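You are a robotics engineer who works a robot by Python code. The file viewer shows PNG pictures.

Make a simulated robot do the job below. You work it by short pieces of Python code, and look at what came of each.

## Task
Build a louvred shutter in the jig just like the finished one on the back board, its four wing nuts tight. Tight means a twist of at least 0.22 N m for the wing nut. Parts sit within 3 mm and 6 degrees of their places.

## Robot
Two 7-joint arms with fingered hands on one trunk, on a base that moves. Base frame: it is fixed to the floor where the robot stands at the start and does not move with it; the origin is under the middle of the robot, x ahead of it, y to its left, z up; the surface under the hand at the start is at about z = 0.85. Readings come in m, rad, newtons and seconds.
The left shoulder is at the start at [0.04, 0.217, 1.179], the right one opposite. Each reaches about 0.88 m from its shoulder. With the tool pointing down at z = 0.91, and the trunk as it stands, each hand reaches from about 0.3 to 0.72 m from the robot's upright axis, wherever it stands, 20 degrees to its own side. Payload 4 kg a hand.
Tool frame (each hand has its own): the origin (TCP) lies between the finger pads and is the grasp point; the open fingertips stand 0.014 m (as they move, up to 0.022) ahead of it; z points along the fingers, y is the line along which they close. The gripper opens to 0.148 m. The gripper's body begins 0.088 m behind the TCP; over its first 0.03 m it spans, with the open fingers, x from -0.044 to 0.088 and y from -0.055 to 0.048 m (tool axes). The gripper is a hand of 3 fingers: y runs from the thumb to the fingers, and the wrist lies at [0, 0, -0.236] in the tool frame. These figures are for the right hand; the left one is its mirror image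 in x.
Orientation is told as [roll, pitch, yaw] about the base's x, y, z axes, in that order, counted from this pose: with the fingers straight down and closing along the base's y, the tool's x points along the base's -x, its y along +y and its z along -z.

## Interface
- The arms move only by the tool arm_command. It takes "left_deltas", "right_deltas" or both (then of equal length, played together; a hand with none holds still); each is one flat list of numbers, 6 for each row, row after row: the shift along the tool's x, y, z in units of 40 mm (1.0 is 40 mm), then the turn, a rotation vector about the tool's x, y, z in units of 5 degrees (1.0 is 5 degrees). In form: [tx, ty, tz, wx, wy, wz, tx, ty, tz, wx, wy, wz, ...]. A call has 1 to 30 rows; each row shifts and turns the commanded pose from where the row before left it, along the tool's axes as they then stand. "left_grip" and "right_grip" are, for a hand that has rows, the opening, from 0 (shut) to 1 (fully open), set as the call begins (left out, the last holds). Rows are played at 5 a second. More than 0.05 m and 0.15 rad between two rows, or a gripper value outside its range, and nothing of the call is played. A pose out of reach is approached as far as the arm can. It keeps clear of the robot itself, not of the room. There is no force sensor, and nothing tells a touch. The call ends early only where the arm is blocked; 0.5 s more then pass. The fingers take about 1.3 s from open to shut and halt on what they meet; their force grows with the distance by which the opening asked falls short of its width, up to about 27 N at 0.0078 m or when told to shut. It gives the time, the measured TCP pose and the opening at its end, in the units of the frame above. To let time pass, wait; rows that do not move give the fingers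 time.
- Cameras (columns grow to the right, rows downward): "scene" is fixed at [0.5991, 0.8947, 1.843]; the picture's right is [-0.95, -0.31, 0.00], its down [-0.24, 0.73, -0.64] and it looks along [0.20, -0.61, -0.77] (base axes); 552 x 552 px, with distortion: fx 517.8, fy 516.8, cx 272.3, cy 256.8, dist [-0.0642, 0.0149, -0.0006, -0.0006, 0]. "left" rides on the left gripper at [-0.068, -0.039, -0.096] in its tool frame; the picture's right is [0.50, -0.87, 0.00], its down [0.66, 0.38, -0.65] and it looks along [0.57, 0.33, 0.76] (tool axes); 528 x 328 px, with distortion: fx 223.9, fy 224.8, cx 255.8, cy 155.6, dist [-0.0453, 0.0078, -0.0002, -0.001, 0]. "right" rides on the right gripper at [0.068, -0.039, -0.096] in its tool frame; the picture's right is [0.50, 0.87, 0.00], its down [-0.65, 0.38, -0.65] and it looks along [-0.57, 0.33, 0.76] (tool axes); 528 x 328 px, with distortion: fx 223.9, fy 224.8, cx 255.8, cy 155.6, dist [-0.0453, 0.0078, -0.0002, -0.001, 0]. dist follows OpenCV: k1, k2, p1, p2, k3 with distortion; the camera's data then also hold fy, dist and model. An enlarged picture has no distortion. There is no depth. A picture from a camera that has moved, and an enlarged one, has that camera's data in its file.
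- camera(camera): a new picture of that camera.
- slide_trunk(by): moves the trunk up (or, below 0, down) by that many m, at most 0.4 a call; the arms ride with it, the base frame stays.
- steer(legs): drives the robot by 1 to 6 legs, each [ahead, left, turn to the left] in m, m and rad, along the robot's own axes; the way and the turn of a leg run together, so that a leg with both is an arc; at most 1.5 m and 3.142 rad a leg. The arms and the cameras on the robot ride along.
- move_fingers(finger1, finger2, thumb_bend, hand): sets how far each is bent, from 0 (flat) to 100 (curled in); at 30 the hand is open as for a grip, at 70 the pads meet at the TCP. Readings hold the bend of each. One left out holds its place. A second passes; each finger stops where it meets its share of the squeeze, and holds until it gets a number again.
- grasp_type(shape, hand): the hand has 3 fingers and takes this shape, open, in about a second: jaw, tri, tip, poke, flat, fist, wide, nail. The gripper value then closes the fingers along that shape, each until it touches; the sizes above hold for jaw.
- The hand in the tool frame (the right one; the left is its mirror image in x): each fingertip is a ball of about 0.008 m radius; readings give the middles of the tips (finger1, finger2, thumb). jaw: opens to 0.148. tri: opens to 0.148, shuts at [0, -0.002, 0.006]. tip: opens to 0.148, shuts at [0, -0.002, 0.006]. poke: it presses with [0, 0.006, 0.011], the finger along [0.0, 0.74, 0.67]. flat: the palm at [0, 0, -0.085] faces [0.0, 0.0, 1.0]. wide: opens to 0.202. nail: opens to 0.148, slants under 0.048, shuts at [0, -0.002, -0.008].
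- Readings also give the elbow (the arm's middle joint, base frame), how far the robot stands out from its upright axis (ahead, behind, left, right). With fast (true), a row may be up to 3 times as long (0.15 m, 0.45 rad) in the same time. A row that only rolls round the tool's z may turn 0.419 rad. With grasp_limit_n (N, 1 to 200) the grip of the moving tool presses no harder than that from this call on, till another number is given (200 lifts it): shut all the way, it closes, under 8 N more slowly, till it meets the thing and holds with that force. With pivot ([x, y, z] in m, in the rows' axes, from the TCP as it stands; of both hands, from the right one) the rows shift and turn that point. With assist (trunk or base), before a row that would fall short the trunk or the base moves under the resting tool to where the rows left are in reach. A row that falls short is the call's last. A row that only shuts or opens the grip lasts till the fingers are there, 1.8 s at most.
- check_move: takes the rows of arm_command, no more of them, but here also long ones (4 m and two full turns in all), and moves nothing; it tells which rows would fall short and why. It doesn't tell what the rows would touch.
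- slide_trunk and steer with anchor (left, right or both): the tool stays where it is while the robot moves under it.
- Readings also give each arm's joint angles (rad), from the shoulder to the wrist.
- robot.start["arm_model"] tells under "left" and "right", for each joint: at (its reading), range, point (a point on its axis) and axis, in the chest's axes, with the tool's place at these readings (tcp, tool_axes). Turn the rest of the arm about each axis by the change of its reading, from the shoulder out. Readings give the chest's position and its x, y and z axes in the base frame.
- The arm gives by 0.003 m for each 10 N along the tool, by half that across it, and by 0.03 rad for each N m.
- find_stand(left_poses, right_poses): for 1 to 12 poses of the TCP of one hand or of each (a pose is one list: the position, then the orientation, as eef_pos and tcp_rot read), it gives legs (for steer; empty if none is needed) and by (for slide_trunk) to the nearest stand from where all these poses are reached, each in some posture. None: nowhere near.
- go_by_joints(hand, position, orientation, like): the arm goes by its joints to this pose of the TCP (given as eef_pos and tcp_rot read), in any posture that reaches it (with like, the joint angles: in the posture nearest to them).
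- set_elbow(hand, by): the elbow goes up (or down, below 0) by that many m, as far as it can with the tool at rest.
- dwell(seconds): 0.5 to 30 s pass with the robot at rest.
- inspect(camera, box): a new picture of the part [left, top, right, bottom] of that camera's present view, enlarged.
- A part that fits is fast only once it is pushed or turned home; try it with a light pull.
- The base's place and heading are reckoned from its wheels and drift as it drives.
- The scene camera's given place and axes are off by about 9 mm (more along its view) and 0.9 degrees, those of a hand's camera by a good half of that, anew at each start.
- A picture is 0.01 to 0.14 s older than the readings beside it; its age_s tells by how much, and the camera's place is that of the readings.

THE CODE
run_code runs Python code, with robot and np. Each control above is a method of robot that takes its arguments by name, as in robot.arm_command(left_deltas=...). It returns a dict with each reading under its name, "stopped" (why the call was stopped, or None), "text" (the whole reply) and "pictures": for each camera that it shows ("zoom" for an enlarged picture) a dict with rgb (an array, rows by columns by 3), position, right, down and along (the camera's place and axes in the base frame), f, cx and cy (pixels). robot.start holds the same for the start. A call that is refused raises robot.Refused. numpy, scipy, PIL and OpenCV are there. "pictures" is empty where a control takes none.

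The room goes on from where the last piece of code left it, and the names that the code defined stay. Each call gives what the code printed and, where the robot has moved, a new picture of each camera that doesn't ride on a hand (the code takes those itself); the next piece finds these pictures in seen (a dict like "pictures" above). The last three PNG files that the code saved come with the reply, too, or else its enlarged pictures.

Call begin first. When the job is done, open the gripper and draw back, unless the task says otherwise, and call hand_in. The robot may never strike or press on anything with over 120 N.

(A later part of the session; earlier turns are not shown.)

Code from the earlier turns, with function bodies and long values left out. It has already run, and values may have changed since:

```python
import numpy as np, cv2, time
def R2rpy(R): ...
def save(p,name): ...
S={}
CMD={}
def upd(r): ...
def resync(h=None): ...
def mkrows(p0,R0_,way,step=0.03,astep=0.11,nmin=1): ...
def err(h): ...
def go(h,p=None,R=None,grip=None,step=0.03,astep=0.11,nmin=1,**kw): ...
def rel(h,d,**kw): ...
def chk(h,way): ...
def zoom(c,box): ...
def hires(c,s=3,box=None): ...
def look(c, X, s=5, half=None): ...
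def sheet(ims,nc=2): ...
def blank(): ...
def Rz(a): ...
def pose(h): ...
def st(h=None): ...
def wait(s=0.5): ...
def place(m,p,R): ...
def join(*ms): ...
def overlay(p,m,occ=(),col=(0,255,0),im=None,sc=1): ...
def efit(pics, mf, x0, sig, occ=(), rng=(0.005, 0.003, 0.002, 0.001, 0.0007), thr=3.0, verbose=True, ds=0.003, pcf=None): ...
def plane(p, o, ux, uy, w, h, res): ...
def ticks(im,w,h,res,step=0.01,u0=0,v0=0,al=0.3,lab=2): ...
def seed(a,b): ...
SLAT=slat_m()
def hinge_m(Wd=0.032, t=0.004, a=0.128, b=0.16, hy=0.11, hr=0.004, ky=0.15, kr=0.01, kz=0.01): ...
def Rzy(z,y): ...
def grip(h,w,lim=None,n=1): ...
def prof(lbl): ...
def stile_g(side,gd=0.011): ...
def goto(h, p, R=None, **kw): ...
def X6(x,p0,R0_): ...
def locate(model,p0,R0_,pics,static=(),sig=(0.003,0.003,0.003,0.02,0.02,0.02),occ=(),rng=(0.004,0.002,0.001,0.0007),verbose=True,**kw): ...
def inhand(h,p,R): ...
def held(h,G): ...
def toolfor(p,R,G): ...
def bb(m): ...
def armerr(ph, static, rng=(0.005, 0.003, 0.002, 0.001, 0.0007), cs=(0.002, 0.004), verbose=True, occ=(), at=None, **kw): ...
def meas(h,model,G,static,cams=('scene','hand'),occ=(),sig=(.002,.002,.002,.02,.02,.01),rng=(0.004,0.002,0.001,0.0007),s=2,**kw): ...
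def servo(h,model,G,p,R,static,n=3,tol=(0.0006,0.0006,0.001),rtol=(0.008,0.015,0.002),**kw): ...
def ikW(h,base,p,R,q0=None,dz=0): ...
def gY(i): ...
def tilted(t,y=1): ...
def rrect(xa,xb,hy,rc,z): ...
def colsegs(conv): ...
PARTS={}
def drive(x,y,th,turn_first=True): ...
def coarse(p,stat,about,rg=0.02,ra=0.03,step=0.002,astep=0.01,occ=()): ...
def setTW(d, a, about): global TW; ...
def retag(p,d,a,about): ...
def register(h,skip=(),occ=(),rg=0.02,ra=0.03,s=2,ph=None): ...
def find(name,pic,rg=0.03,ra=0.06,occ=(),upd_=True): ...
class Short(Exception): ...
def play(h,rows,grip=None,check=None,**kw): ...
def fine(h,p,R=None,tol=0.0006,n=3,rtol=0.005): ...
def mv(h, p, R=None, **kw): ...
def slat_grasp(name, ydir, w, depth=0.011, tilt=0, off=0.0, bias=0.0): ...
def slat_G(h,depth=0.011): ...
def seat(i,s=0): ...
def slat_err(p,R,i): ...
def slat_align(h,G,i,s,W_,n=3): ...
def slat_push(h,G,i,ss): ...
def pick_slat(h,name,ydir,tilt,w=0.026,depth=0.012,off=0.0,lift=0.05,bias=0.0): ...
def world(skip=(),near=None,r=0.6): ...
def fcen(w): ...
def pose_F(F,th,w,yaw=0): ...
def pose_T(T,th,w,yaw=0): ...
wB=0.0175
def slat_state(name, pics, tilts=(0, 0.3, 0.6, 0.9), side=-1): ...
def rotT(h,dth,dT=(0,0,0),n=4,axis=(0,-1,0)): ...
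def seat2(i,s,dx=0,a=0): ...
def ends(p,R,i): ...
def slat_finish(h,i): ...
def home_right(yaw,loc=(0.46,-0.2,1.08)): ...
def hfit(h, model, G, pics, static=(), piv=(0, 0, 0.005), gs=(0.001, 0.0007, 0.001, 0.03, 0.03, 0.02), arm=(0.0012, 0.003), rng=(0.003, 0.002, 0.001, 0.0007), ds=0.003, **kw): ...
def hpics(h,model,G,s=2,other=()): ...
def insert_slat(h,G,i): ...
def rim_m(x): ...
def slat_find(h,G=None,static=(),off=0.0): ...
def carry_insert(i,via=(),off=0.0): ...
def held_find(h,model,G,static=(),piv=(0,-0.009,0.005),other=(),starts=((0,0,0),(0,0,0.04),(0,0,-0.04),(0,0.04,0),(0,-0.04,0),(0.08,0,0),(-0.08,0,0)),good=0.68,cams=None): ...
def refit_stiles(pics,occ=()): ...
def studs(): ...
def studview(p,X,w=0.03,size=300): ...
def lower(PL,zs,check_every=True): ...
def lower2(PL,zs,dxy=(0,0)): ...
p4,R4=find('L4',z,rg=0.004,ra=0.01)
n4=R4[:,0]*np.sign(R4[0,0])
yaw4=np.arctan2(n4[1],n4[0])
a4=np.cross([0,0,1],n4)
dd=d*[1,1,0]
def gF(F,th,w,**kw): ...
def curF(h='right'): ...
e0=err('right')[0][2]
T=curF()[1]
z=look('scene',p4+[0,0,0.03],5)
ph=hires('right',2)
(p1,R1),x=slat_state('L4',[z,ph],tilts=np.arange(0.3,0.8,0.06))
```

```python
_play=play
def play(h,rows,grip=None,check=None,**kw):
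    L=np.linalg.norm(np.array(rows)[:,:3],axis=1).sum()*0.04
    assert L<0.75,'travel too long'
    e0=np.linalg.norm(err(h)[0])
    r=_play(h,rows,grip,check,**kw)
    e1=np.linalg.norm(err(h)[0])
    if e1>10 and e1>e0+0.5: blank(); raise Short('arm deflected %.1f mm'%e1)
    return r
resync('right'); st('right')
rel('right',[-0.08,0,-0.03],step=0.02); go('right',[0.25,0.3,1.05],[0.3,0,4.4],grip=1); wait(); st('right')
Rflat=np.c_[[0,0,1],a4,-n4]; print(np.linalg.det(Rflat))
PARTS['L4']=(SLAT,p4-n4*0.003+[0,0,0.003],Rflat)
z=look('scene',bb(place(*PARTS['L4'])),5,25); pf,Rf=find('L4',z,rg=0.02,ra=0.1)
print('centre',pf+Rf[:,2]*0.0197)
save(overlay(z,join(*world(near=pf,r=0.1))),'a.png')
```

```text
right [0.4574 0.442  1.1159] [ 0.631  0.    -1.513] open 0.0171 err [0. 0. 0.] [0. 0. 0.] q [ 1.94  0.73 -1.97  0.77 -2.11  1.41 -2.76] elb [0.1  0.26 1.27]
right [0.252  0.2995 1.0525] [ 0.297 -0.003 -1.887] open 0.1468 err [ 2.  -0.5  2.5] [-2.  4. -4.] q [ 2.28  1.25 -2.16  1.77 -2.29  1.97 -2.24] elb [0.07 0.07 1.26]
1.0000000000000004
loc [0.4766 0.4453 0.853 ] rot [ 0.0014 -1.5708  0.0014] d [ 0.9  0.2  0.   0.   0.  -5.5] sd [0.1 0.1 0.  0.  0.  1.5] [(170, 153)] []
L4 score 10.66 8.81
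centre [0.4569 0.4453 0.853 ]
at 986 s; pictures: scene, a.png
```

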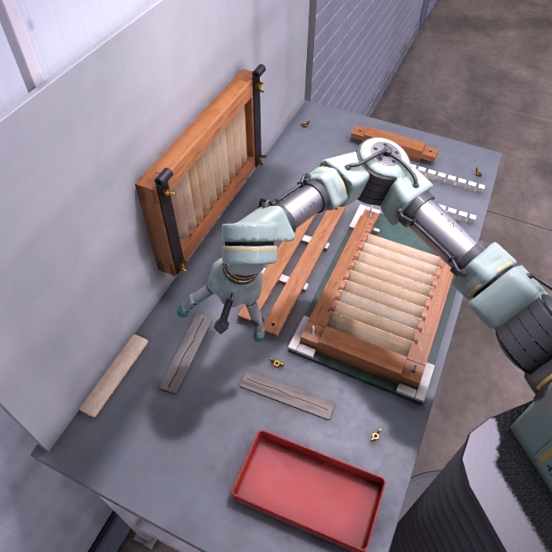

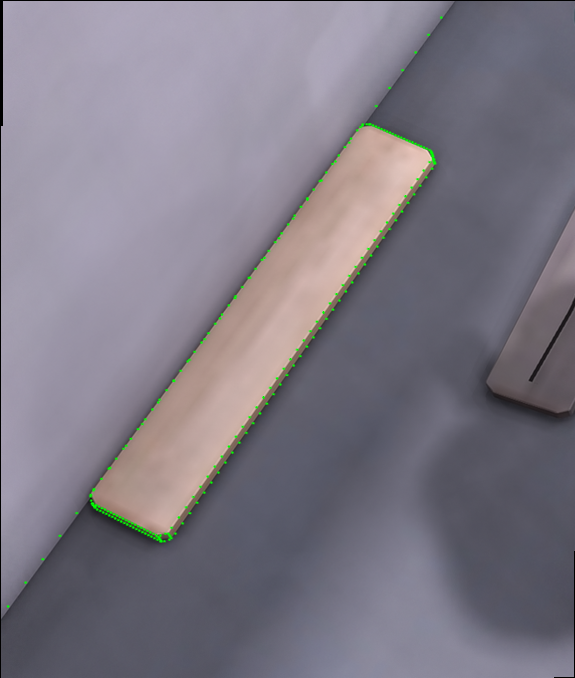

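```python
def press(h,d,step=0.0015,nmax=10,thr=2.6,free=0):
    d=np.array(d,float);e0=err(h)[0]@d
    for k in range(nmax):
        rel(h,d*step,check=False);e=-(err(h)[0]@d-e0)
        if e>thr: break
    print('press: at',pose(h)[0],'defl',round(e,1),'steps',k+1);return e>thr
grip('right',0,lim=10)
Rd=tilted(0.6)
go('right',[0.40,0.42,0.94],Rd); print(chk('right',[([0.456,0.42,0.877],Rd),([0.44,0.42,0.877],Rd),([0.415,0.525,0.877],Rd),([0.28,0.525,0.877],Rd)]))
goto('right',[0.455,0.42,0.893],Rd,step=0.015); mv('right',[0.455,0.42,0.883],step=0.004); st('right')
press('right',[0,0,-1],nmax=8)
rel('right',[-0.03,0,0],step=0.004); st('right')
m,p,R=PARTS['L4']; PARTS['L4']=(m,p+[-0.03,0,0],R)
z=look('scene',bb(place(*PARTS['L4'])),5,25); pf,Rf=find('L4',z,rg=0.03,ra=0.15); print('centre',pf+Rf[:,2]*0.0197)
save(overlay(z,place(*PARTS['L4'])),'a.png')
```

```text
every row is in reach
right fingertips at the last pose, as now bent (base frame): [[0.922, 0.659, 0.874], [0.921, 0.647, 0.874], [0.913, 0.654, 0.869]]
right [0.4546 0.4214 0.8817] [ 0.595  0.003 -1.576] open 0.0 err [ 1.2  0.8 -0.3] [ 3.  5. -5.] q [ 1.53  0.78 -1.97  0.82 -2.1   1.02 -2.36] elb [0.11 0.25 1.16]
press: at [0.4542 0.4199 0.8792] defl 3.5 steps 4
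right [0.4243 0.419  0.8768] [ 0.597  0.002 -1.573] open 0.0 err [ 0.9 -1.5  0.8] [ 2.  3. -2.] q [ 1.57  0.85 -2.02  1.05 -2.23  1.06 -2.17] elb [0.11 0.23 1.17]
loc [0.4766 0.4453 0.853 ] rot [ 0.0012 -1.5708  0.0012] d [ 0.  -0.   0.   0.   0.  -0.3] sd [0.1 0.1 0.  0.  0.  1.7] [(166, 117)] []
L4 score 9.26 8.01
centre [0.4569 0.4453 0.853 ]
at 1003 s; pictures: scene, a.png
```

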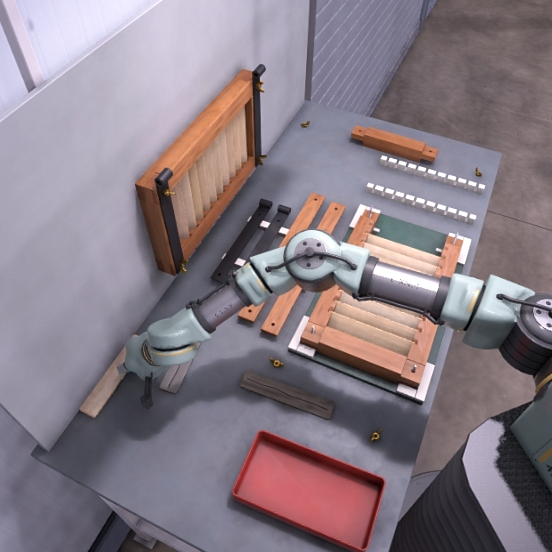

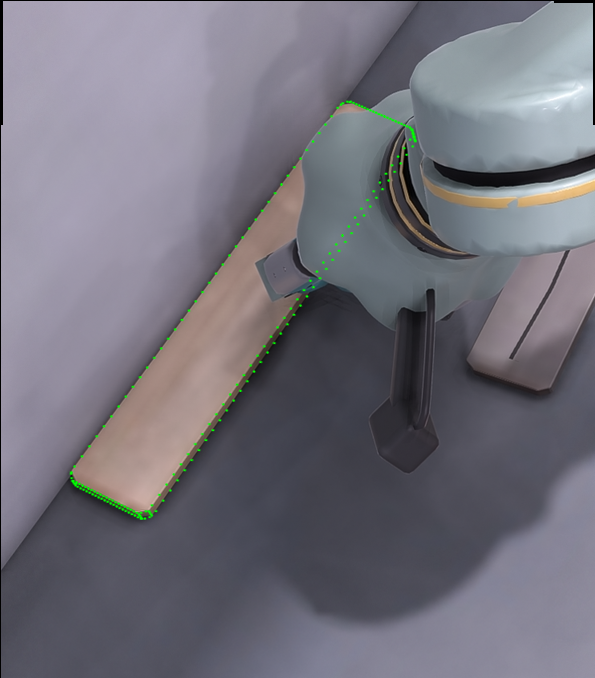

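```python
rel('right',[0,0,0.008]); mv('right',[0.455,0.42,0.884],step=0.008); fine('right',[0.455,0.42,0.884],n=1); e0=err('right')[0][2]
for k in range(10):
    rel('right',[0,0,-0.002],check=False); print(pose('right')[0],(err('right')[0]).round(1),S['right_fingertips'][2])
    if err('right')[0][2]-e0>4.5: break
rel('right',[-0.012,0,0],step=0.003,check=False); st('right')
z=look('scene',bb(place(*PARTS['L4'])),5,25); pf,Rf=find('L4',z,rg=0.016,ra=0.1); print('centre',pf+Rf[:,2]*0.0197)
ph=hires('right',2)
save(overlay(ph,place(*PARTS['L4']),sc=0.6),'a.png')
```

```text
[0.4549 0.4202 0.8824] [1.  0.1 1.5] [-0.0007, -0.0071, 0.006]
[0.4555 0.4198 0.8781] [ 1.7 -0.2 -0.8] [-0.0007, -0.0071, 0.006]
[0.456  0.4202 0.8786] [2.1 0.1 1.7] [-0.0007, -0.0071, 0.006]
[0.4555 0.4205 0.8762] [1.6 0.5 1.3] [-0.0007, -0.0071, 0.006]
[0.4553 0.4196 0.8753] [ 1.4 -0.4  2.4] [-0.0007, -0.0071, 0.006]
[0.4566 0.4198 0.8723] [ 2.7 -0.2  1.4] [0.0003, -0.0064, 0.0054]
[0.4562 0.42   0.872 ] [ 2.4 -0.   3.1] [0.0003, -0.0064, 0.0054]
[0.4554 0.4194 0.871 ] [ 1.5 -0.6  4.1] [-0.0001, -0.0046, 0.0046]
[0.4553 0.4194 0.8706] [ 1.4 -0.6  5.7] [-0.0001, -0.0046, 0.0046]
right [0.4444 0.4198 0.8698] [ 0.608  0.003 -1.572] open 0.0 err [ 2.5 -0.3  4.9] [ 3. -8. -1.] q [ 1.52  0.8  -1.99  0.9  -2.17  1.   -2.25] elb [0.11 0.24 1.16]
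loc [0.4757 0.4456 0.853 ] rot [ 0.0033 -1.5708  0.0033] d [-0.9  0.3  0.   0.   0.  -7.4] sd [0.1 0.1 0.  0.  0.  2.7] [(170, 100)] []
L4 score 7.63 6.59
centre [0.456  0.4455 0.853 ]
at 1013 s; pictures: scene, a.png
```

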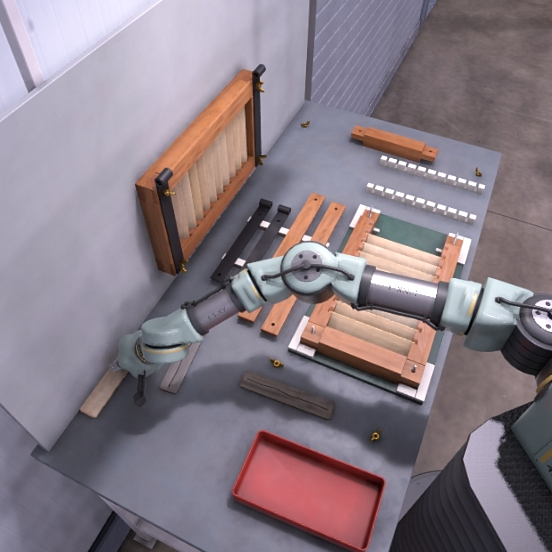

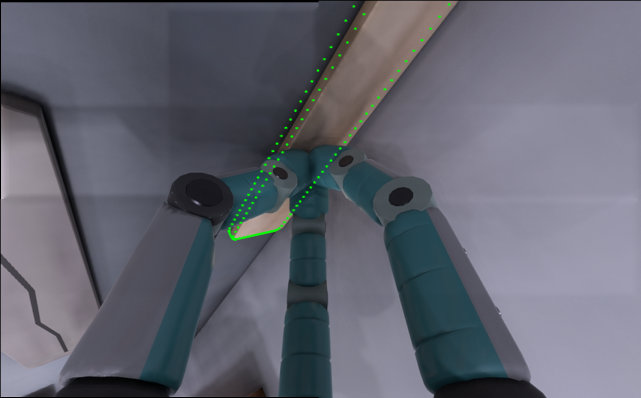

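```python
print(S['right_fingertips'],S['right_bend'])
z1=zoom('right',[200,110,320,190])
rel('right',[0,0,0.012],step=0.004,check=False); wait(); print(S['right_fingertips'],S['right_bend']); st('right')
z=look('scene',bb(place(*PARTS['L4'])),5,25); pf,Rf=find('L4',z,rg=0.016,ra=0.1); print('centre',pf+Rf[:,2]*0.0197)
z2=zoom('right',[200,110,320,190])
save(sheet([z1,z2],2),'a.png')
```

```text
[[0.0054, 0.0054, 0.0077], [-0.0061, 0.0045, 0.0068], [0.0006, -0.0038, 0.0046]] [70.0, 70.0, 70.0]
[[0.0058, 0.0043, 0.0063], [-0.0056, 0.0041, 0.007], [-0.0004, -0.0057, 0.0062]] [70.0, 70.0, 70.0]
right [0.4448 0.4192 0.8776] [ 0.6    0.001 -1.574] open 0.0 err [ 2.9 -0.8  0.7] [ 1. -0. -3.] q [ 1.55  0.81 -1.99  0.92 -2.16  1.02 -2.26] elb [0.11 0.24 1.16]
loc [0.475  0.4454 0.853 ] rot [ 0.0035 -1.5708  0.0035] d [-0.7 -0.2  0.   0.   0.  -9.7] sd [0.1 0.2 0.  0.  0.  2.9] [(170, 96)] []
L4 score 7.77 6.59
centre [0.4553 0.4453 0.853 ]
at 1014 s; pictures: scene, a.png
```

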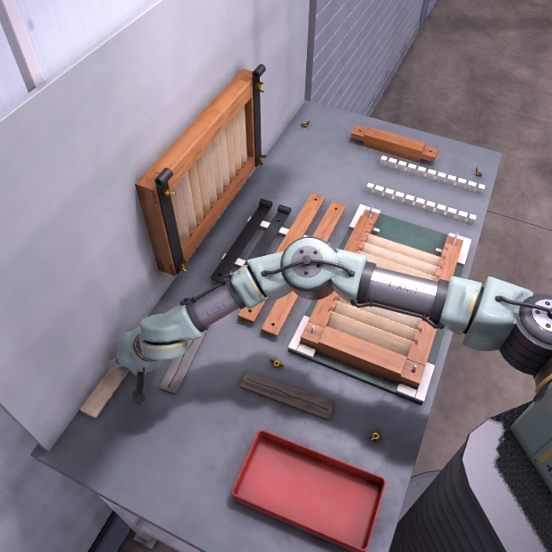

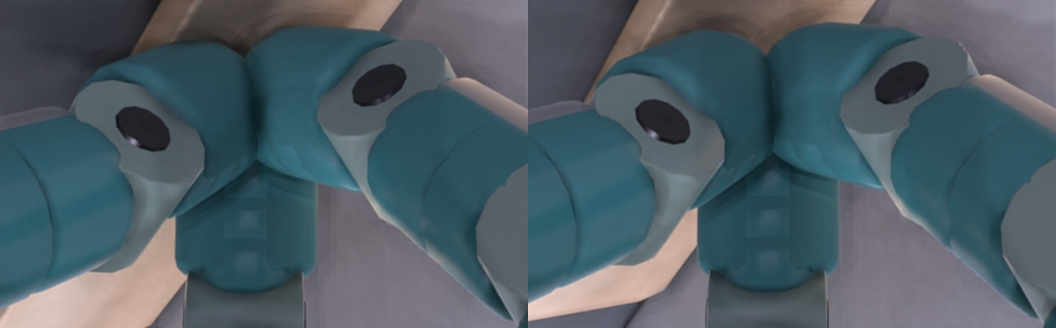

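```python
rel('right',[-0.005,0,0.012]); goto('right',[0.456,0.322,0.885],Rd,step=0.02)
mv('right',[0.456,0.322,0.872],step=0.004); fine('right',[0.456,0.322,0.869],n=2); mv('right',[0.456,0.322,0.8675],check=False); st('right')
pts=[[0.456,0.334],[0.452,0.345],[0.443,0.36],[0.434,0.373]]
for q in pts:
    mv('right',q+[0.8675],step=0.003,check=False); print(pose('right')[0],err('right')[0].round(1))
def find_flat(guesses,pic):
    best=None
    for c,yaw in guesses:
        n=Rz(yaw)[:,0];R=np.c_[[0,0,1],np.cross([0,0,1],n),-n];p=np.array([c[0],c[1],0.853])-R[:,2]*0.01965
        b,s1,s2=coarse(pic,place(SLAT,p,R),np.array([c[0],c[1],0.853]),0.016,0.06,astep=0.02)
        if best is None or s1>best[0]: best=(s1,np.array([c[0]+b[0],c[1]+b[1],0.853]),yaw+b[2])
    _,c,yaw=best
    def ps(x):
        n=Rz(x[2])[:,0];R=np.c_[[0,0,1],np.cross([0,0,1],n),-n];return np.array([x[0],x[1],0.853])-R[:,2]*0.01965,R
    x=efit([pic],lambda x:place(SLAT,*ps(x)),[c[0],c[1],yaw],[.003,.003,.03],rng=(0.003,0.002,0.001))
    PARTS['L4']=(SLAT,*ps(x));return x
z=look('scene',[[0.36,0.36,0.85],[0.48,0.36,0.85],[0.48,0.62,0.85],[0.36,0.62,0.85]],4)
x=find_flat([((0.445,0.48),-0.1),((0.455,0.445),0),((0.445,0.48),-0.2)],z)
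save(overlay(z,place(*PARTS['L4'])),'a.png')
```

```text
right [0.4556 0.3218 0.8669] [ 0.6    0.001 -1.572] open 0.0 err [0.1 0.7 0.4] [ 1. -0. -1.] q [ 1.53  1.01 -1.98  1.   -2.14  0.92 -2.33] elb [0.11 0.17 1.16]
[0.457  0.3335 0.8669] [ 1.1  0.2 -0.2]
[0.4514 0.3427 0.8691] [ 0.6 -2.1  1.4]
[0.4434 0.3621 0.8668] [0.9 0.  0.7]
[0.434  0.3728 0.8676] [ 0.9 -0.2  0.8]
fit [ 0.4495  0.4787 -0.0616] sd*1e3 [0.1 0.2 1.4] pts,inl [(162, 131)]
at 1028 s; pictures: scene, a.png
```

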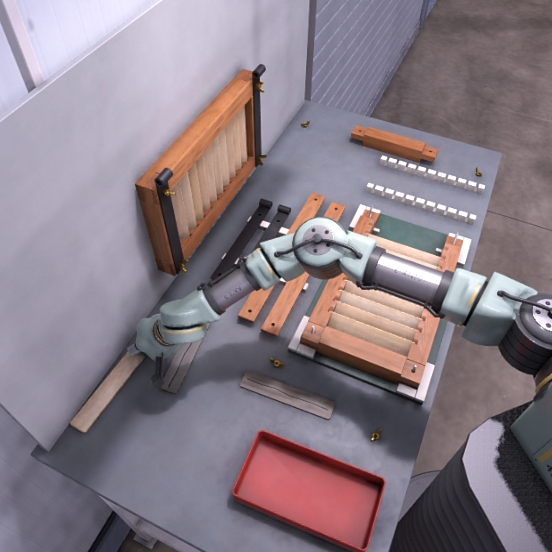

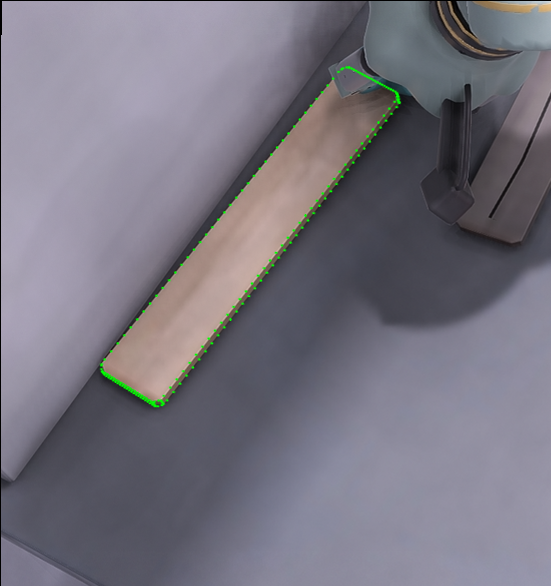

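```python
mv('right',[0.436,0.36,0.870],step=0.005,check=False); mv('right',[0.457,0.36,0.869],step=0.006,check=False); mv('right',[0.457,0.362,0.8675],check=False)
for q in [[0.456,0.372],[0.449,0.385],[0.441,0.398],[0.433,0.411]]:
    mv('right',q+[0.8675],step=0.003,check=False); print(pose('right')[0],err('right')[0].round(1))
rel('right',[0,-0.008,0.003],check=False); rel('right',[-0.02,0,0.05]); go('right',[0.3,0.35,1.0],[0.2,0,4.3]); wait()
z=look('scene',[[0.36,0.36,0.85],[0.48,0.36,0.85],[0.48,0.64,0.85],[0.36,0.64,0.85]],4)
x=find_flat([((0.443,0.515),-0.1),((0.44,0.515),-0.2)],z)
save(overlay(z,place(*PARTS['L4'])),'a.png')
```

```text
[0.4552 0.3709 0.8666] [-0.2 -0.9  2.3]
[0.4489 0.3854 0.8663] [-0.3 -0.5  1.1]
[0.4412 0.3981 0.8678] [-0.  -0.4  1.4]
[0.434  0.4112 0.8675] [ 0.9 -0.2  1.4]
fit [ 0.4373  0.5191 -0.157 ] sd*1e3 [0.1 0.1 1.4] pts,inl [(171, 147)]
at 1041 s; pictures: scene, a.png
```

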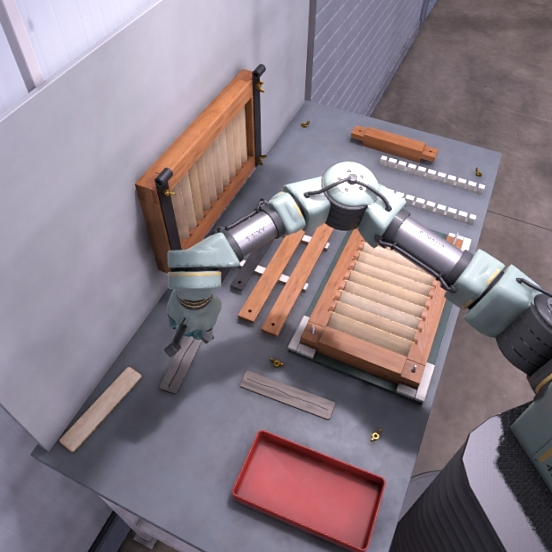

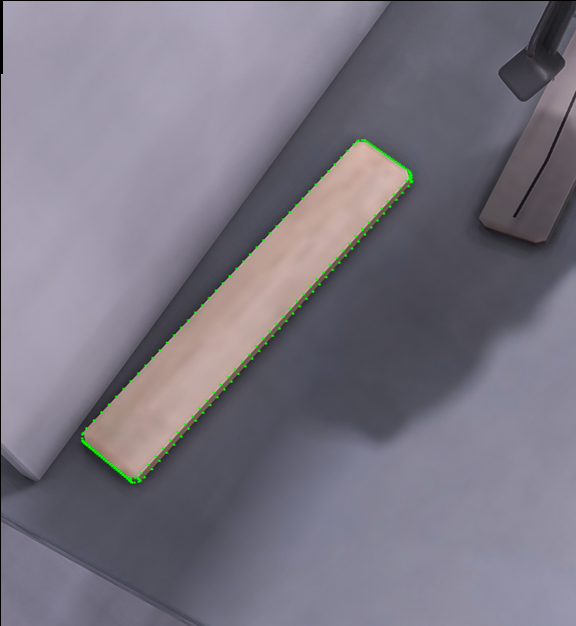

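```python
go('right',[0.27,0.38,1.02],[0,0,3.0]); go('right',[0.3,0.45,0.96],tilted(0.2,-1),grip=1.0)
for b in(85,100):
    r=upd(robot.move_fingers(hand='right',finger1=b,finger2=b,thumb_bend=32)); wait(1.0); print(S['right_bend'],S['right_fingertips'])
st('right')
p,R=pose('right'); z=look('scene',p-R[:,2]*0.03,4)
save(ticks(plane(z,p-R[:,2]*0.04-R[:,1]*0.03,-R[:,1],-R[:,2],0.2,0.17,0.0004),0.2,0.17,0.0004,0.01,0.03,0.04,al=0.2),'a.png')
```

```text
[58.0, 58.0, 32.0] [[0.0244, 0.0124, 0.0097], [-0.0253, 0.0135, 0.0099], [0.0002, -0.0846, 0.0059]]
[72.0, 72.0, 33.0] [[0.0055, -0.0004, 0.0016], [-0.0055, 0.0015, 0.0021], [0.0, -0.0851, 0.005]]
right [0.3001 0.4522 0.9598] [-0.195 -0.001  1.573] open 0.0699 err [ 0.1  2.2 -0.2] [1. 5. 2.] q [ 1.7   0.91 -1.74  1.29 -2.18  1.73  0.64] elb [0.11 0.21 1.2 ]
at 1052 s; pictures: scene, a.png
```

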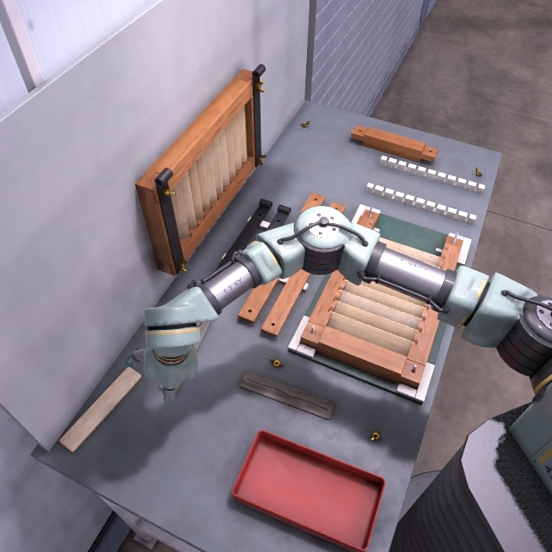

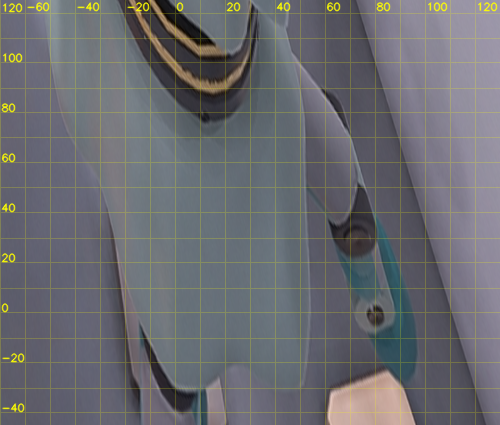

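```python
grip('right',0,lim=10); go('right',[0.28,0.38,1.0],[0,0,3.1]); go('right',[0.33,0.4,0.97],[0.3,0,4.6])
Rd=tilted(0.5)
def flat_frame():
    m,p,R=PARTS['L4'];c=p+R[:,2]*0.01965;return c,-R[:,2],R[:,1]   # centre, far normal, axis toward +Y
c,n,a=flat_frame()
q=c+a*(-0.088)+n*(0.01965+0.0115)+[0.0055,0,0]; print(q)
goto('right',[q[0],q[1],0.89],Rd,step=0.02); mv('right',[q[0],q[1],0.873],step=0.004); fine('right',[q[0],q[1],0.87],n=2); mv('right',[q[0],q[1],0.8675],check=False); st('right')
for dq in([-0.012,0.004],[-0.024,0.012],[-0.036,0.022]):
    mv('right',[q[0]+dq[0],q[1]+dq[1],0.8675],step=0.003,check=False); print(pose('right')[0],err('right')[0].round(1))
rel('right',[0.006,0,0.003],check=False); rel('right',[0,0,0.03]); wait()
z=look('scene',[[0.33,0.38,0.85],[0.48,0.38,0.85],[0.48,0.64,0.85],[0.33,0.64,0.85]],4)
x=find_flat([((0.425,0.525),-0.3),((0.425,0.525),-0.42),((0.435,0.52),-0.18)],z)
save(overlay(z,place(*PARTS['L4'])),'a.png')
```

```text
[0.4598 0.4273 0.853 ]
right [0.46   0.4279 0.8669] [ 0.496  0.004 -1.573] open 0.0 err [ 0.2  0.6 -0.7] [ 4.  4. -2.] q [ 1.47  0.65 -1.9   0.48 -1.89  1.08 -2.69] elb [0.1  0.3  1.14]
[0.4455 0.4317 0.869 ] [-2.1  1.   0.8]
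[0.4367 0.4388 0.8681] [-1.2  0.5  1.4]
[0.4242 0.4479 0.8679] [-0.8 -0.9  1.8]
fit [ 0.419   0.5367 -0.312 ] sd*1e3 [0.1 0.1 1.6] pts,inl [(170, 116)]
at 1079 s; pictures: scene, a.png
```

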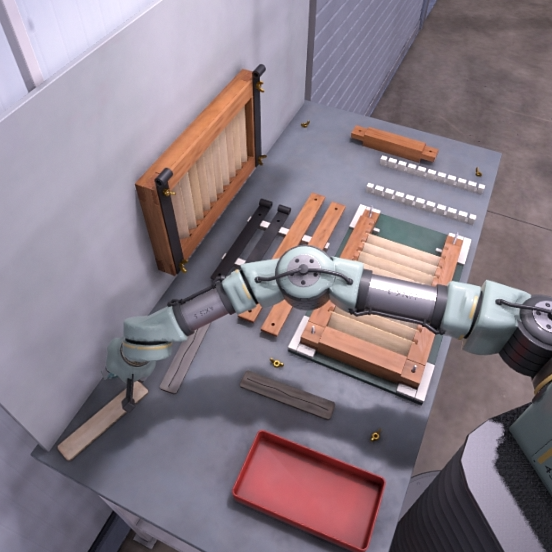

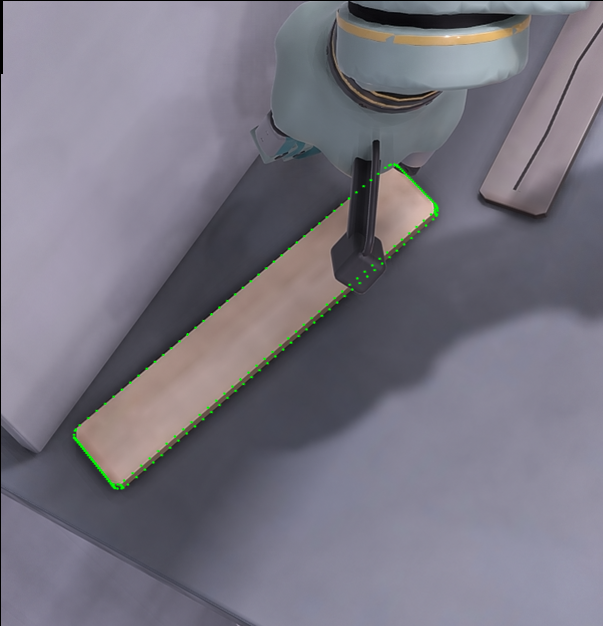

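```python
Rd=Rz(0.15)@tilted(0.6); off_=Rz(0.15)@np.array([0.0055,0,0])
c,n,a=flat_frame()
q=c+a*(-0.03)+n*(0.01965+0.014)+off_; print(q)
goto('right',[q[0],q[1],0.895],Rd,step=0.02); mv('right',[q[0],q[1],0.873],step=0.004); fine('right',[q[0],q[1],0.87],n=2); mv('right',[q[0],q[1],0.8675],check=False); st('right')
for k in range(1,6):
    v=q+np.array([-0.019,0.006,0])*k
    mv('right',[v[0],v[1],0.8675],step=0.003,check=False); print(pose('right')[0],err('right')[0].round(1))
rel('right',[0.006,0,0.003],check=False); rel('right',[0,0,0.04]); go('right',[0.22,0.35,1.0],[0.2,0,4.3]); wait()
z=look('scene',[[0.24,0.4,0.85],[0.48,0.4,0.85],[0.48,0.67,0.85],[0.24,0.67,0.85]],3.5)
x=find_flat([((cx_,0.56),yw) for cx_ in(0.335,0.355) for yw in(-0.45,-0.6,-0.75,-0.9)],z)
save(overlay(z,place(*PARTS['L4'])),'a.png')
```

```text
[0.4473 0.4986 0.853 ]
right [0.4491 0.4982 0.8684] [ 0.602  0.004 -1.423] open 0.0 err [ 0.6 -0.8  1.4] [ 3.  2. -3.] q [ 1.48  0.61 -1.92  0.61 -1.99  0.95 -2.55] elb [0.1  0.31 1.14]
[0.4273 0.5061 0.869 ] [-0.4  0.6  2.9]
[0.4101 0.5086 0.8674] [ 0.4 -1.4  2.8]
[0.3887 0.5173 0.8679] [-1.1 -0.8  3.2]
[0.3721 0.5222 0.8668] [-0.3 -1.1  2.5]
[0.3535 0.5293 0.8663] [ 0.9 -0.5  1.3]
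fit [ 0.3395  0.5664 -0.6052] sd*1e3 [0.1 0.1 1.5] pts,inl [(171, 146)]
at 1100 s; pictures: scene, a.png
```

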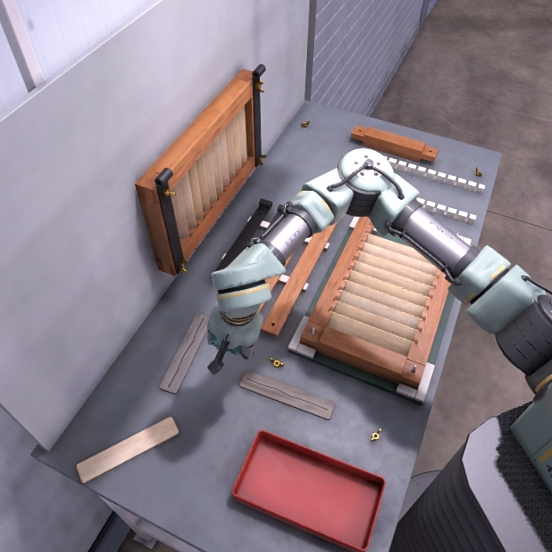

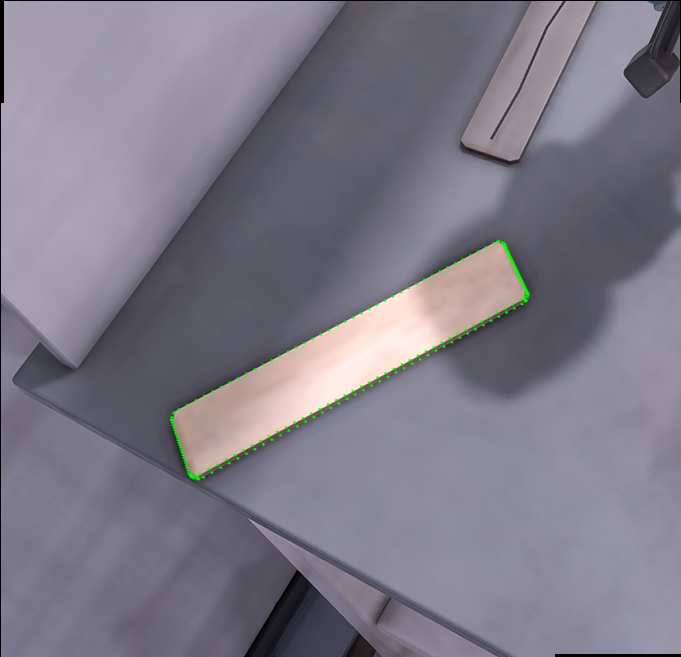

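```python
go('right',[0.2,0.36,1.04],[0,0,3.0]); go('right',[0.2,0.38,1.04],[0,0,1.5])
drive(-0.425,0.385,0.88); go('right',[0.22,0.45,1.0],[0,0,0.965],grip=1); wait()
ph=register('right'); assert register.ok
upd(robot.grasp_type(shape='nail',hand='right'))
for w in(0.08,0.066,0.06,0.054,0.048): grip('right',w); wait(); print(w,S['right_opening'],S['right_fingertips'],S['right_bend'])
blank()
```

```text
drive None [-0.4252  0.3868  0.8748]
register: shift mm [-1.4 -0.2] turn mrad 3.2 dz -1.4 tilt [ 0.9 -2.9] score 14.80/13.18 [(152, 80)] base [-0.4264  0.3846  0.878 ]
0.08 0.0797 [[0.0417, 0.0235, 0.0059], [-0.0412, 0.0241, 0.0053], [0.0001, -0.0483, 0.0056]] [48.0, 48.0, 48.0]
0.066 0.0661 [[0.0353, 0.0204, 0.0024], [-0.0342, 0.0198, 0.0024], [0.0001, -0.041, 0.0017]] [53.0, 53.0, 47.0]
0.06 0.0591 [[0.0324, 0.019, -0.0002], [-0.0314, 0.0185, -0.0015], [-0.0005, -0.0386, -0.0008]] [55.0, 56.0, 46.0]
0.054 0.0537 [[0.0299, 0.0165, -0.0052], [-0.0307, 0.0171, -0.0044], [0.0, -0.0344, -0.0046]] [58.0, 58.0, 47.0]
0.048 0.0485 [[0.0272, 0.0159, -0.0077], [-0.0277, 0.0164, -0.0081], [0.001, -0.0323, -0.0079]] [61.0, 61.0, 49.0]
at 1121 s; pictures: scene, z.png
```

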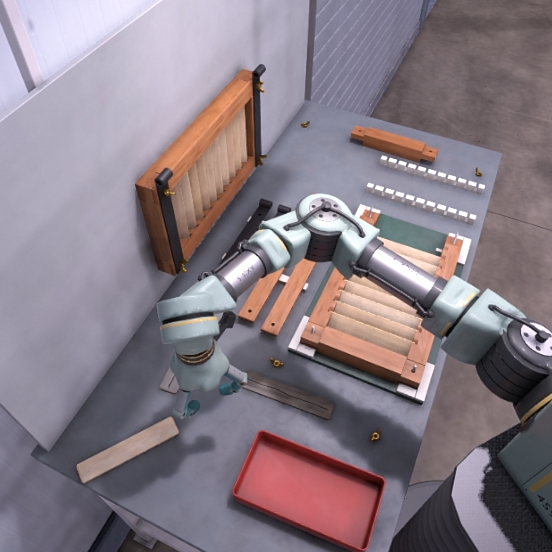

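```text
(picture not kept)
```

```python
upd(robot.grasp_type(shape='jaw',hand='right'))
c,n,a=flat_frame(); OFF=0.03
Rg=Rzy([0,0,-1],-n); pg=c-a*OFF-n*0.0088; pg[2]=0.866
goto('right',pg+[0,0,0.04],Rg,grip=0.074/0.148); wait(); st('right')
ph=hires('right',2); d,w=armerr(ph,world(near=pg,r=0.3)); d=d*[1,1,0]
mv('right',pg-d+[0,0,0.012],step=0.008); fine('right',pg-d+[0,0,0.012],n=2); e0=err('right')[0][2]
mv('right',pg-d+[0,0,0.002],step=0.003,check=False); print(pose('right')[0],err('right')[0].round(1))
for k in range(4):
    rel('right',[0,0,-0.0015],check=False); print(pose('right')[0],err('right')[0].round(1))
    if pose('right')[0][2]<0.8655 or err('right')[0][2]-e0>2.5: break
z1=hires('right',2)
grip('right',0,lim=6); wait(1.5); print(S['right_opening'],S['right_fingertips'])
G=inhand('right',PARTS['L4'][1]-d,PARTS['L4'][2])
rel('right',[0,0,0.018],step=0.004); wait(); print(S['right_opening'],S['right_fingertips'])
z=look('scene',bb(place(SLAT,*held('right',G))),4); ph=hires('right',2)
save(sheet([overlay(z,place(SLAT,*held('right',G))),overlay(ph,place(SLAT,*held('right',G)),sc=0.7)],2),'a.png')
```

```text
right [0.315  0.5478 0.9056] [0.    0.    0.968] open 0.0732 err [-0.5  3.2  0.4] [-0.  0.  2.] q [ 1.55  0.79 -1.67  0.86 -2.05  1.77  1.  ] elb [0.13 0.34 1.17]
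armerr mm [-1.  -1.  -0.5] mrad [ 0.3 -2.   1.5] sd [0.5 0.5 0.5 3.1 2.8 1.3] [(160, 134)]
[0.3152 0.5469 0.8703] [-0.8  0.8  1.3]
[0.3154 0.5459 0.8683] [-0.6 -0.2  0.8]
[0.316  0.5465 0.8687] [-0.   0.3  2.7]
0.0327 [[0.0111, 0.0071, 0.0028], [-0.0032, 0.0083, 0.0051], [0.0, -0.0348, 0.0062]]
0.0269 [[0.0118, 0.0061, 0.0025], [-0.0012, 0.0002, 0.0016], [-0.0002, -0.027, 0.0042]]
at 1138 s; pictures: scene, a.png
```

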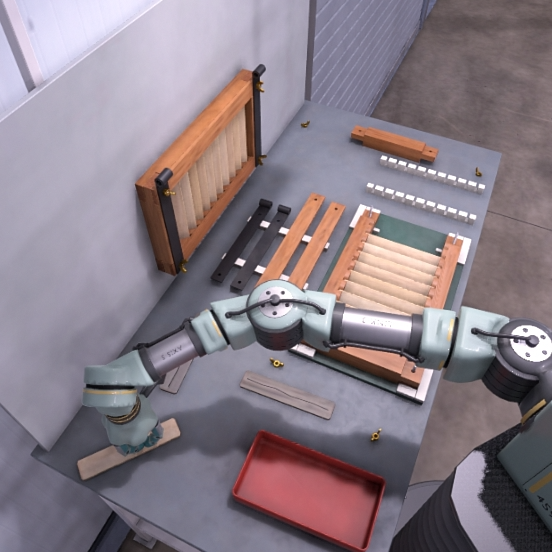

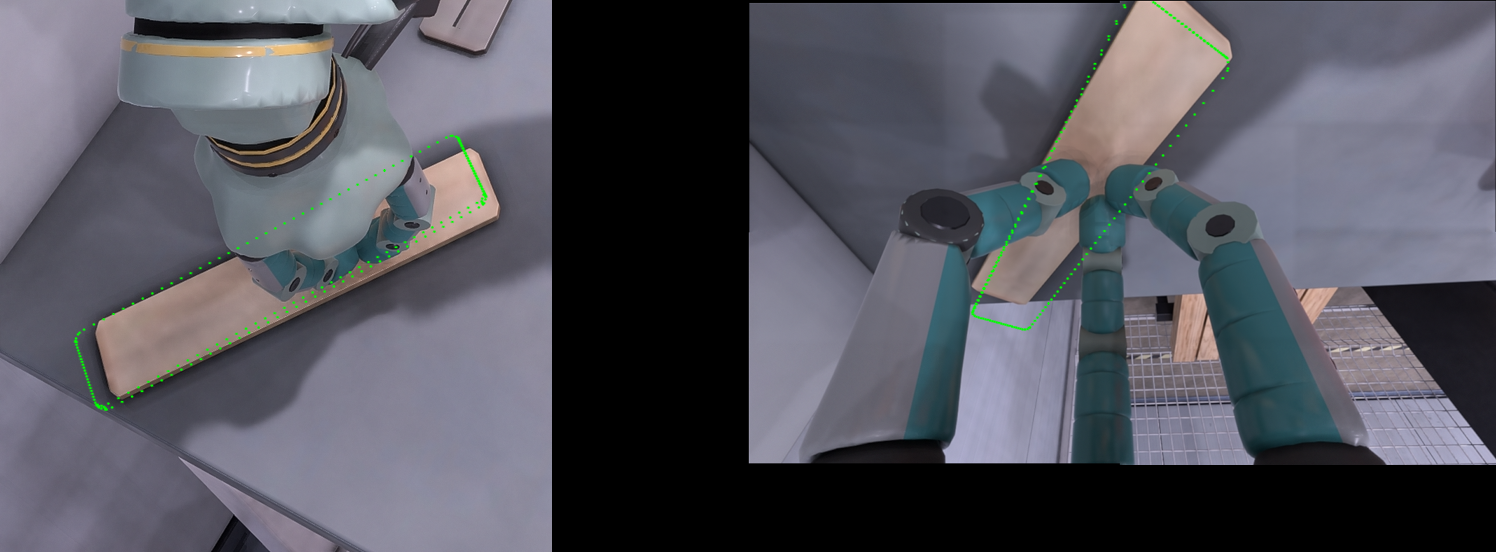

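```python
rel('right',[0,0,0.012]); grip('right',0.074); wait()
z=look('scene',bb(place(*PARTS['L4'])),4,20); x=find_flat([((0.3395,0.5664),-0.605)],z)
c,n,a=flat_frame(); Rg=Rzy([0,0,-1],-n); pg=c-a*OFF-n*0.0088; pg[2]=0.866
goto('right',pg-d+[0,0,0.012],Rg); e0=err('right')[0][2]
mv('right',pg-d+[0,0,0.002],step=0.003,check=False)
for k in range(8):
    rel('right',[0,0,-0.0015],check=False); print(pose('right')[0],err('right')[0].round(1),np.array(S['right_fingertips'])[:,2])
    if err('right')[0][2]-e0>4.0: break
rel('right',[0,0,0.002],check=False); print(pose('right')[0],err('right')[0].round(1))
for w in(0.062,0.057,0.053,0.049):
    grip('right',w,lim=200); wait(); print(w,S['right_opening'],S['right_fingertips'],pose('right')[0][2])
ph=hires('right',3,[150,80,380,230])
save(overlay(ph,place(*PARTS['L4'])),'a.png')
```

```text
fit [ 0.3385  0.5646 -0.6636] sd*1e3 [0.1 0.1 1.7] pts,inl [(152, 99)]
[0.3131 0.5468 0.8677] [-0.5  1.7  0.9] [0.0056 0.006  0.0066]
[0.3142 0.5479 0.8658] [0.6 2.8 0.5] [0.0056 0.006  0.0066]
[0.3127 0.5465 0.8653] [-1.   1.3  1.5] [0.0058 0.006  0.0066]
[0.3123 0.5464 0.8651] [-1.4  1.3  2.8] [0.0058 0.006  0.0066]
[0.3126 0.5463 0.8649] [-1.   1.2  4.1] [0.0058 0.0045 0.0066]
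[0.3144 0.546  0.8639] [0.8 0.9 1.1]
0.062 0.064 [[0.0358, 0.0199, 0.0052], [-0.0358, 0.0196, 0.0054], [0.0003, -0.0388, 0.006]] 0.8657000000000002
0.057 0.0521 [[0.0284, 0.0172, 0.0048], [-0.0284, 0.0169, 0.0047], [-0.0003, -0.0346, 0.0057]] 0.8649000000000002
0.053 0.0545 [[0.0292, 0.0173, 0.0063], [-0.0298, 0.017, 0.0058], [-0.0003, -0.0346, 0.0057]] 0.8649000000000002
0.049 0.0518 [[0.0244, 0.0155, 0.0039], [-0.0255, 0.0162, 0.0038], [0.0006, -0.034, 0.005]] 0.8631000000000002
at 1155 s; pictures: scene, a.png
```

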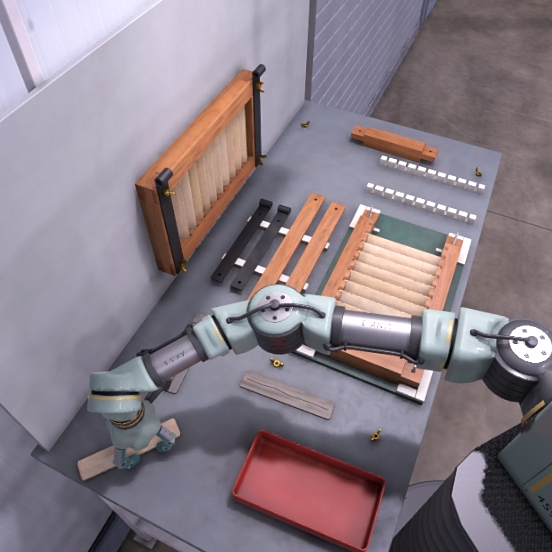

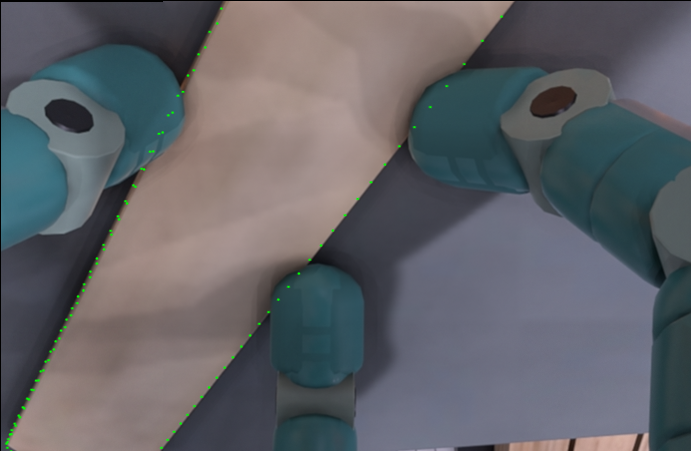

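```python
G=inhand('right',PARTS['L4'][1]-d,PARTS['L4'][2])
rel('right',[0,0,0.016],step=0.003); wait(); print(S['right_opening'],S['right_fingertips'])
z=look('scene',bb(place(SLAT,*held('right',G))),4); ph=hires('right',2)
save(sheet([overlay(z,place(SLAT,*held('right',G))),overlay(ph,place(SLAT,*held('right',G)),sc=0.7)],2),'a.png')
```

```text
0.0492 [[0.0285, 0.016, 0.0059], [-0.0282, 0.0163, 0.0067], [0.0004, -0.0324, 0.0057]]
at 1158 s; pictures: scene, a.png
```

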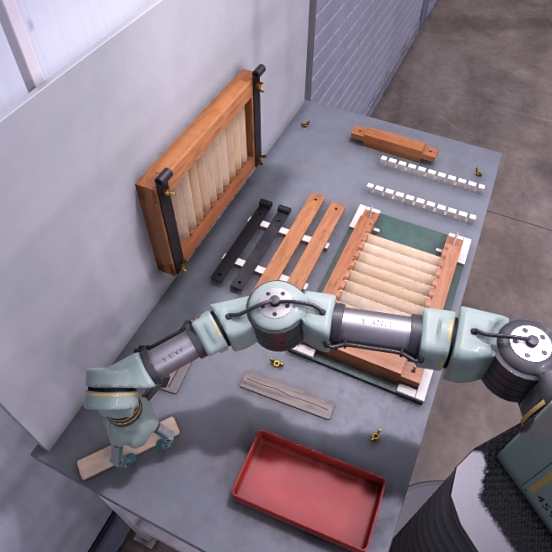

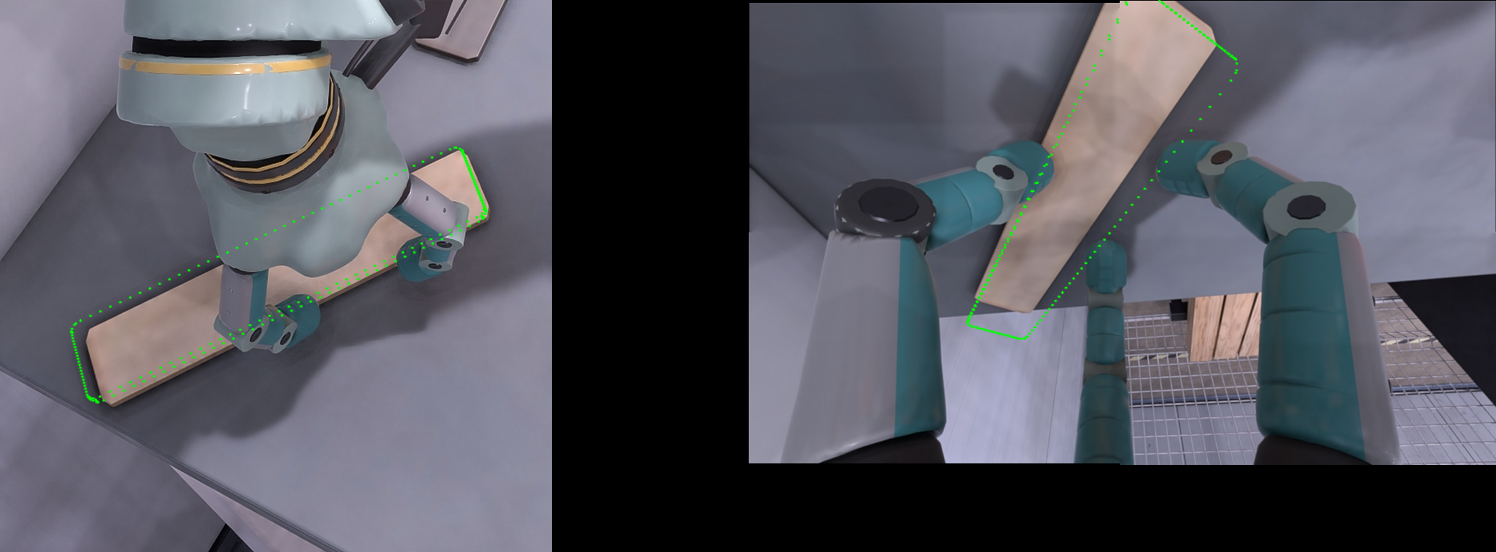

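```python
rel('right',[0,0,0.01]); upd(robot.grasp_type(shape='nail',hand='right')); grip('right',0.062); wait(); print(S['right_fingertips'])
z=look('scene',bb(place(*PARTS['L4'])),4,20); x=find_flat([((0.3385,0.5646),-0.65)],z)
c,n,a=flat_frame(); Rg=Rzy([0,0,-1],-n); pg=c-a*OFF-n*0.0095; pg[2]=0.86
goto('right',pg-d+[0,0,0.014],Rg); e0=err('right')[0][2]
mv('right',pg-d+[0,0,0.004],step=0.003,check=False)
for k in range(10):
    rel('right',[0,0,-0.0015],check=False); print(pose('right')[0],err('right')[0].round(1),np.array(S['right_fingertips'])[:,2])
    if err('right')[0][2]-e0>4.0: break
ph=hires('right',3,[150,80,380,230])
save(overlay(ph,place(*PARTS['L4'])),'a.png')
```

```text
[[0.0324, 0.0182, -0.0003], [-0.0331, 0.0188, 0.0002], [-0.0002, -0.0389, 0.0004]]
fit [ 0.3402  0.5635 -0.6454] sd*1e3 [0.1 0.1 1.7] pts,inl [(149, 90)]
[0.316  0.5446 0.8627] [-1.3  0.9  1. ] [-0.0003  0.0002  0.0004]
[0.3157 0.5447 0.8622] [-1.5  1.1  2. ] [-0.0003  0.0002  0.0004]
[0.3151 0.5459 0.86  ] [-2.1  2.2  1.3] [-0.0003  0.0002  0.0004]
[0.315  0.5455 0.8596] [-2.3  1.8  2.4] [-0.0003  0.0002  0.0004]
[0.3168 0.5463 0.8594] [-0.5  2.6  3.7] [-0.0003  0.0003  0.0004]
[0.3166 0.5465 0.8592] [-0.7  2.9  5. ] [0.0002 0.0003 0.0004]
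at 1170 s; pictures: scene, a.png
```

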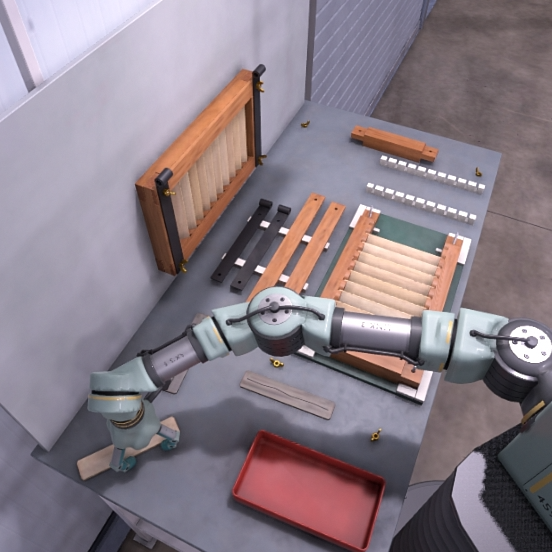

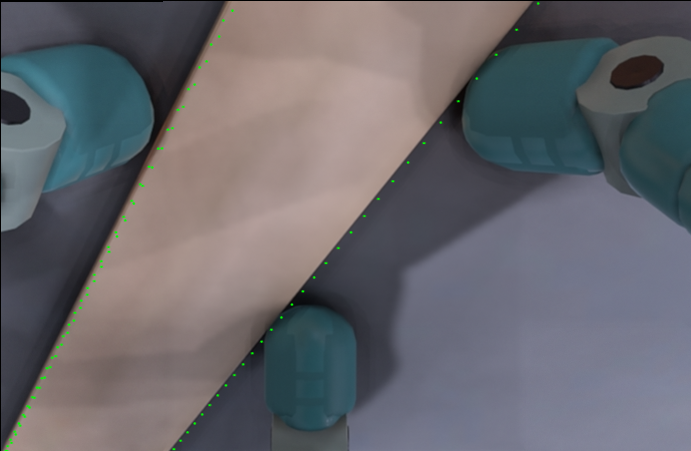

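```python
for w,dz in((0.057,-0.002),(0.053,-0.0025),(0.049,-0.002)):
    pc_,Rc_=CMD['right']; play('right',mkrows(pc_,Rc_,[(pc_+[0,0,dz],Rc_)],nmin=2),grip=w/0.148,check=False); wait(); print(w,S['right_opening'],S['right_fingertips'],pose('right')[0][2].round(4),err('right')[0].round(1))
grip('right',0,lim=5); wait(1.0); print(S['right_opening'],S['right_fingertips'],pose('right')[0][2].round(4),err('right')[0].round(1))
G=inhand('right',PARTS['L4'][1]-d,PARTS['L4'][2])
rel('right',[0,0,0.018],step=0.004); wait(); print(S['right_opening'],S['right_fingertips'])
z=look('scene',bb(place(SLAT,*held('right',G))),4); ph=hires('right',2)
save(sheet([overlay(z,place(SLAT,*held('right',G))),overlay(ph,place(SLAT,*held('right',G)),sc=0.7)],2),'a.png')
```

```text
0.057 0.0533 [[0.0275, 0.0173, -0.005], [-0.0272, 0.0171, -0.0055], [0.0001, -0.0349, -0.0039]] 0.8544 [-0.4  2.9  2.2]
0.053 0.0525 [[0.0294, 0.0181, -0.0061], [-0.0304, 0.0172, -0.0051], [-0.0001, -0.0353, -0.0051]] 0.852 [-0.7  3.   2.3]
0.049 0.0477 [[0.0269, 0.0167, -0.0061], [-0.027, 0.0155, -0.0069], [-0.0003, -0.0352, -0.0066]] 0.8517 [-1.   3.1  4. ]
0.0502 [[0.0258, 0.0167, -0.0071], [-0.0274, 0.0168, -0.0066], [-0.0003, -0.0352, -0.0066]] 0.8517 [-0.8  2.9  4. ]
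0.0451 [[0.025, 0.0163, -0.007], [-0.0248, 0.0162, -0.0073], [-0.0004, -0.0335, -0.0057]]
at 1177 s; pictures: scene, a.png
```

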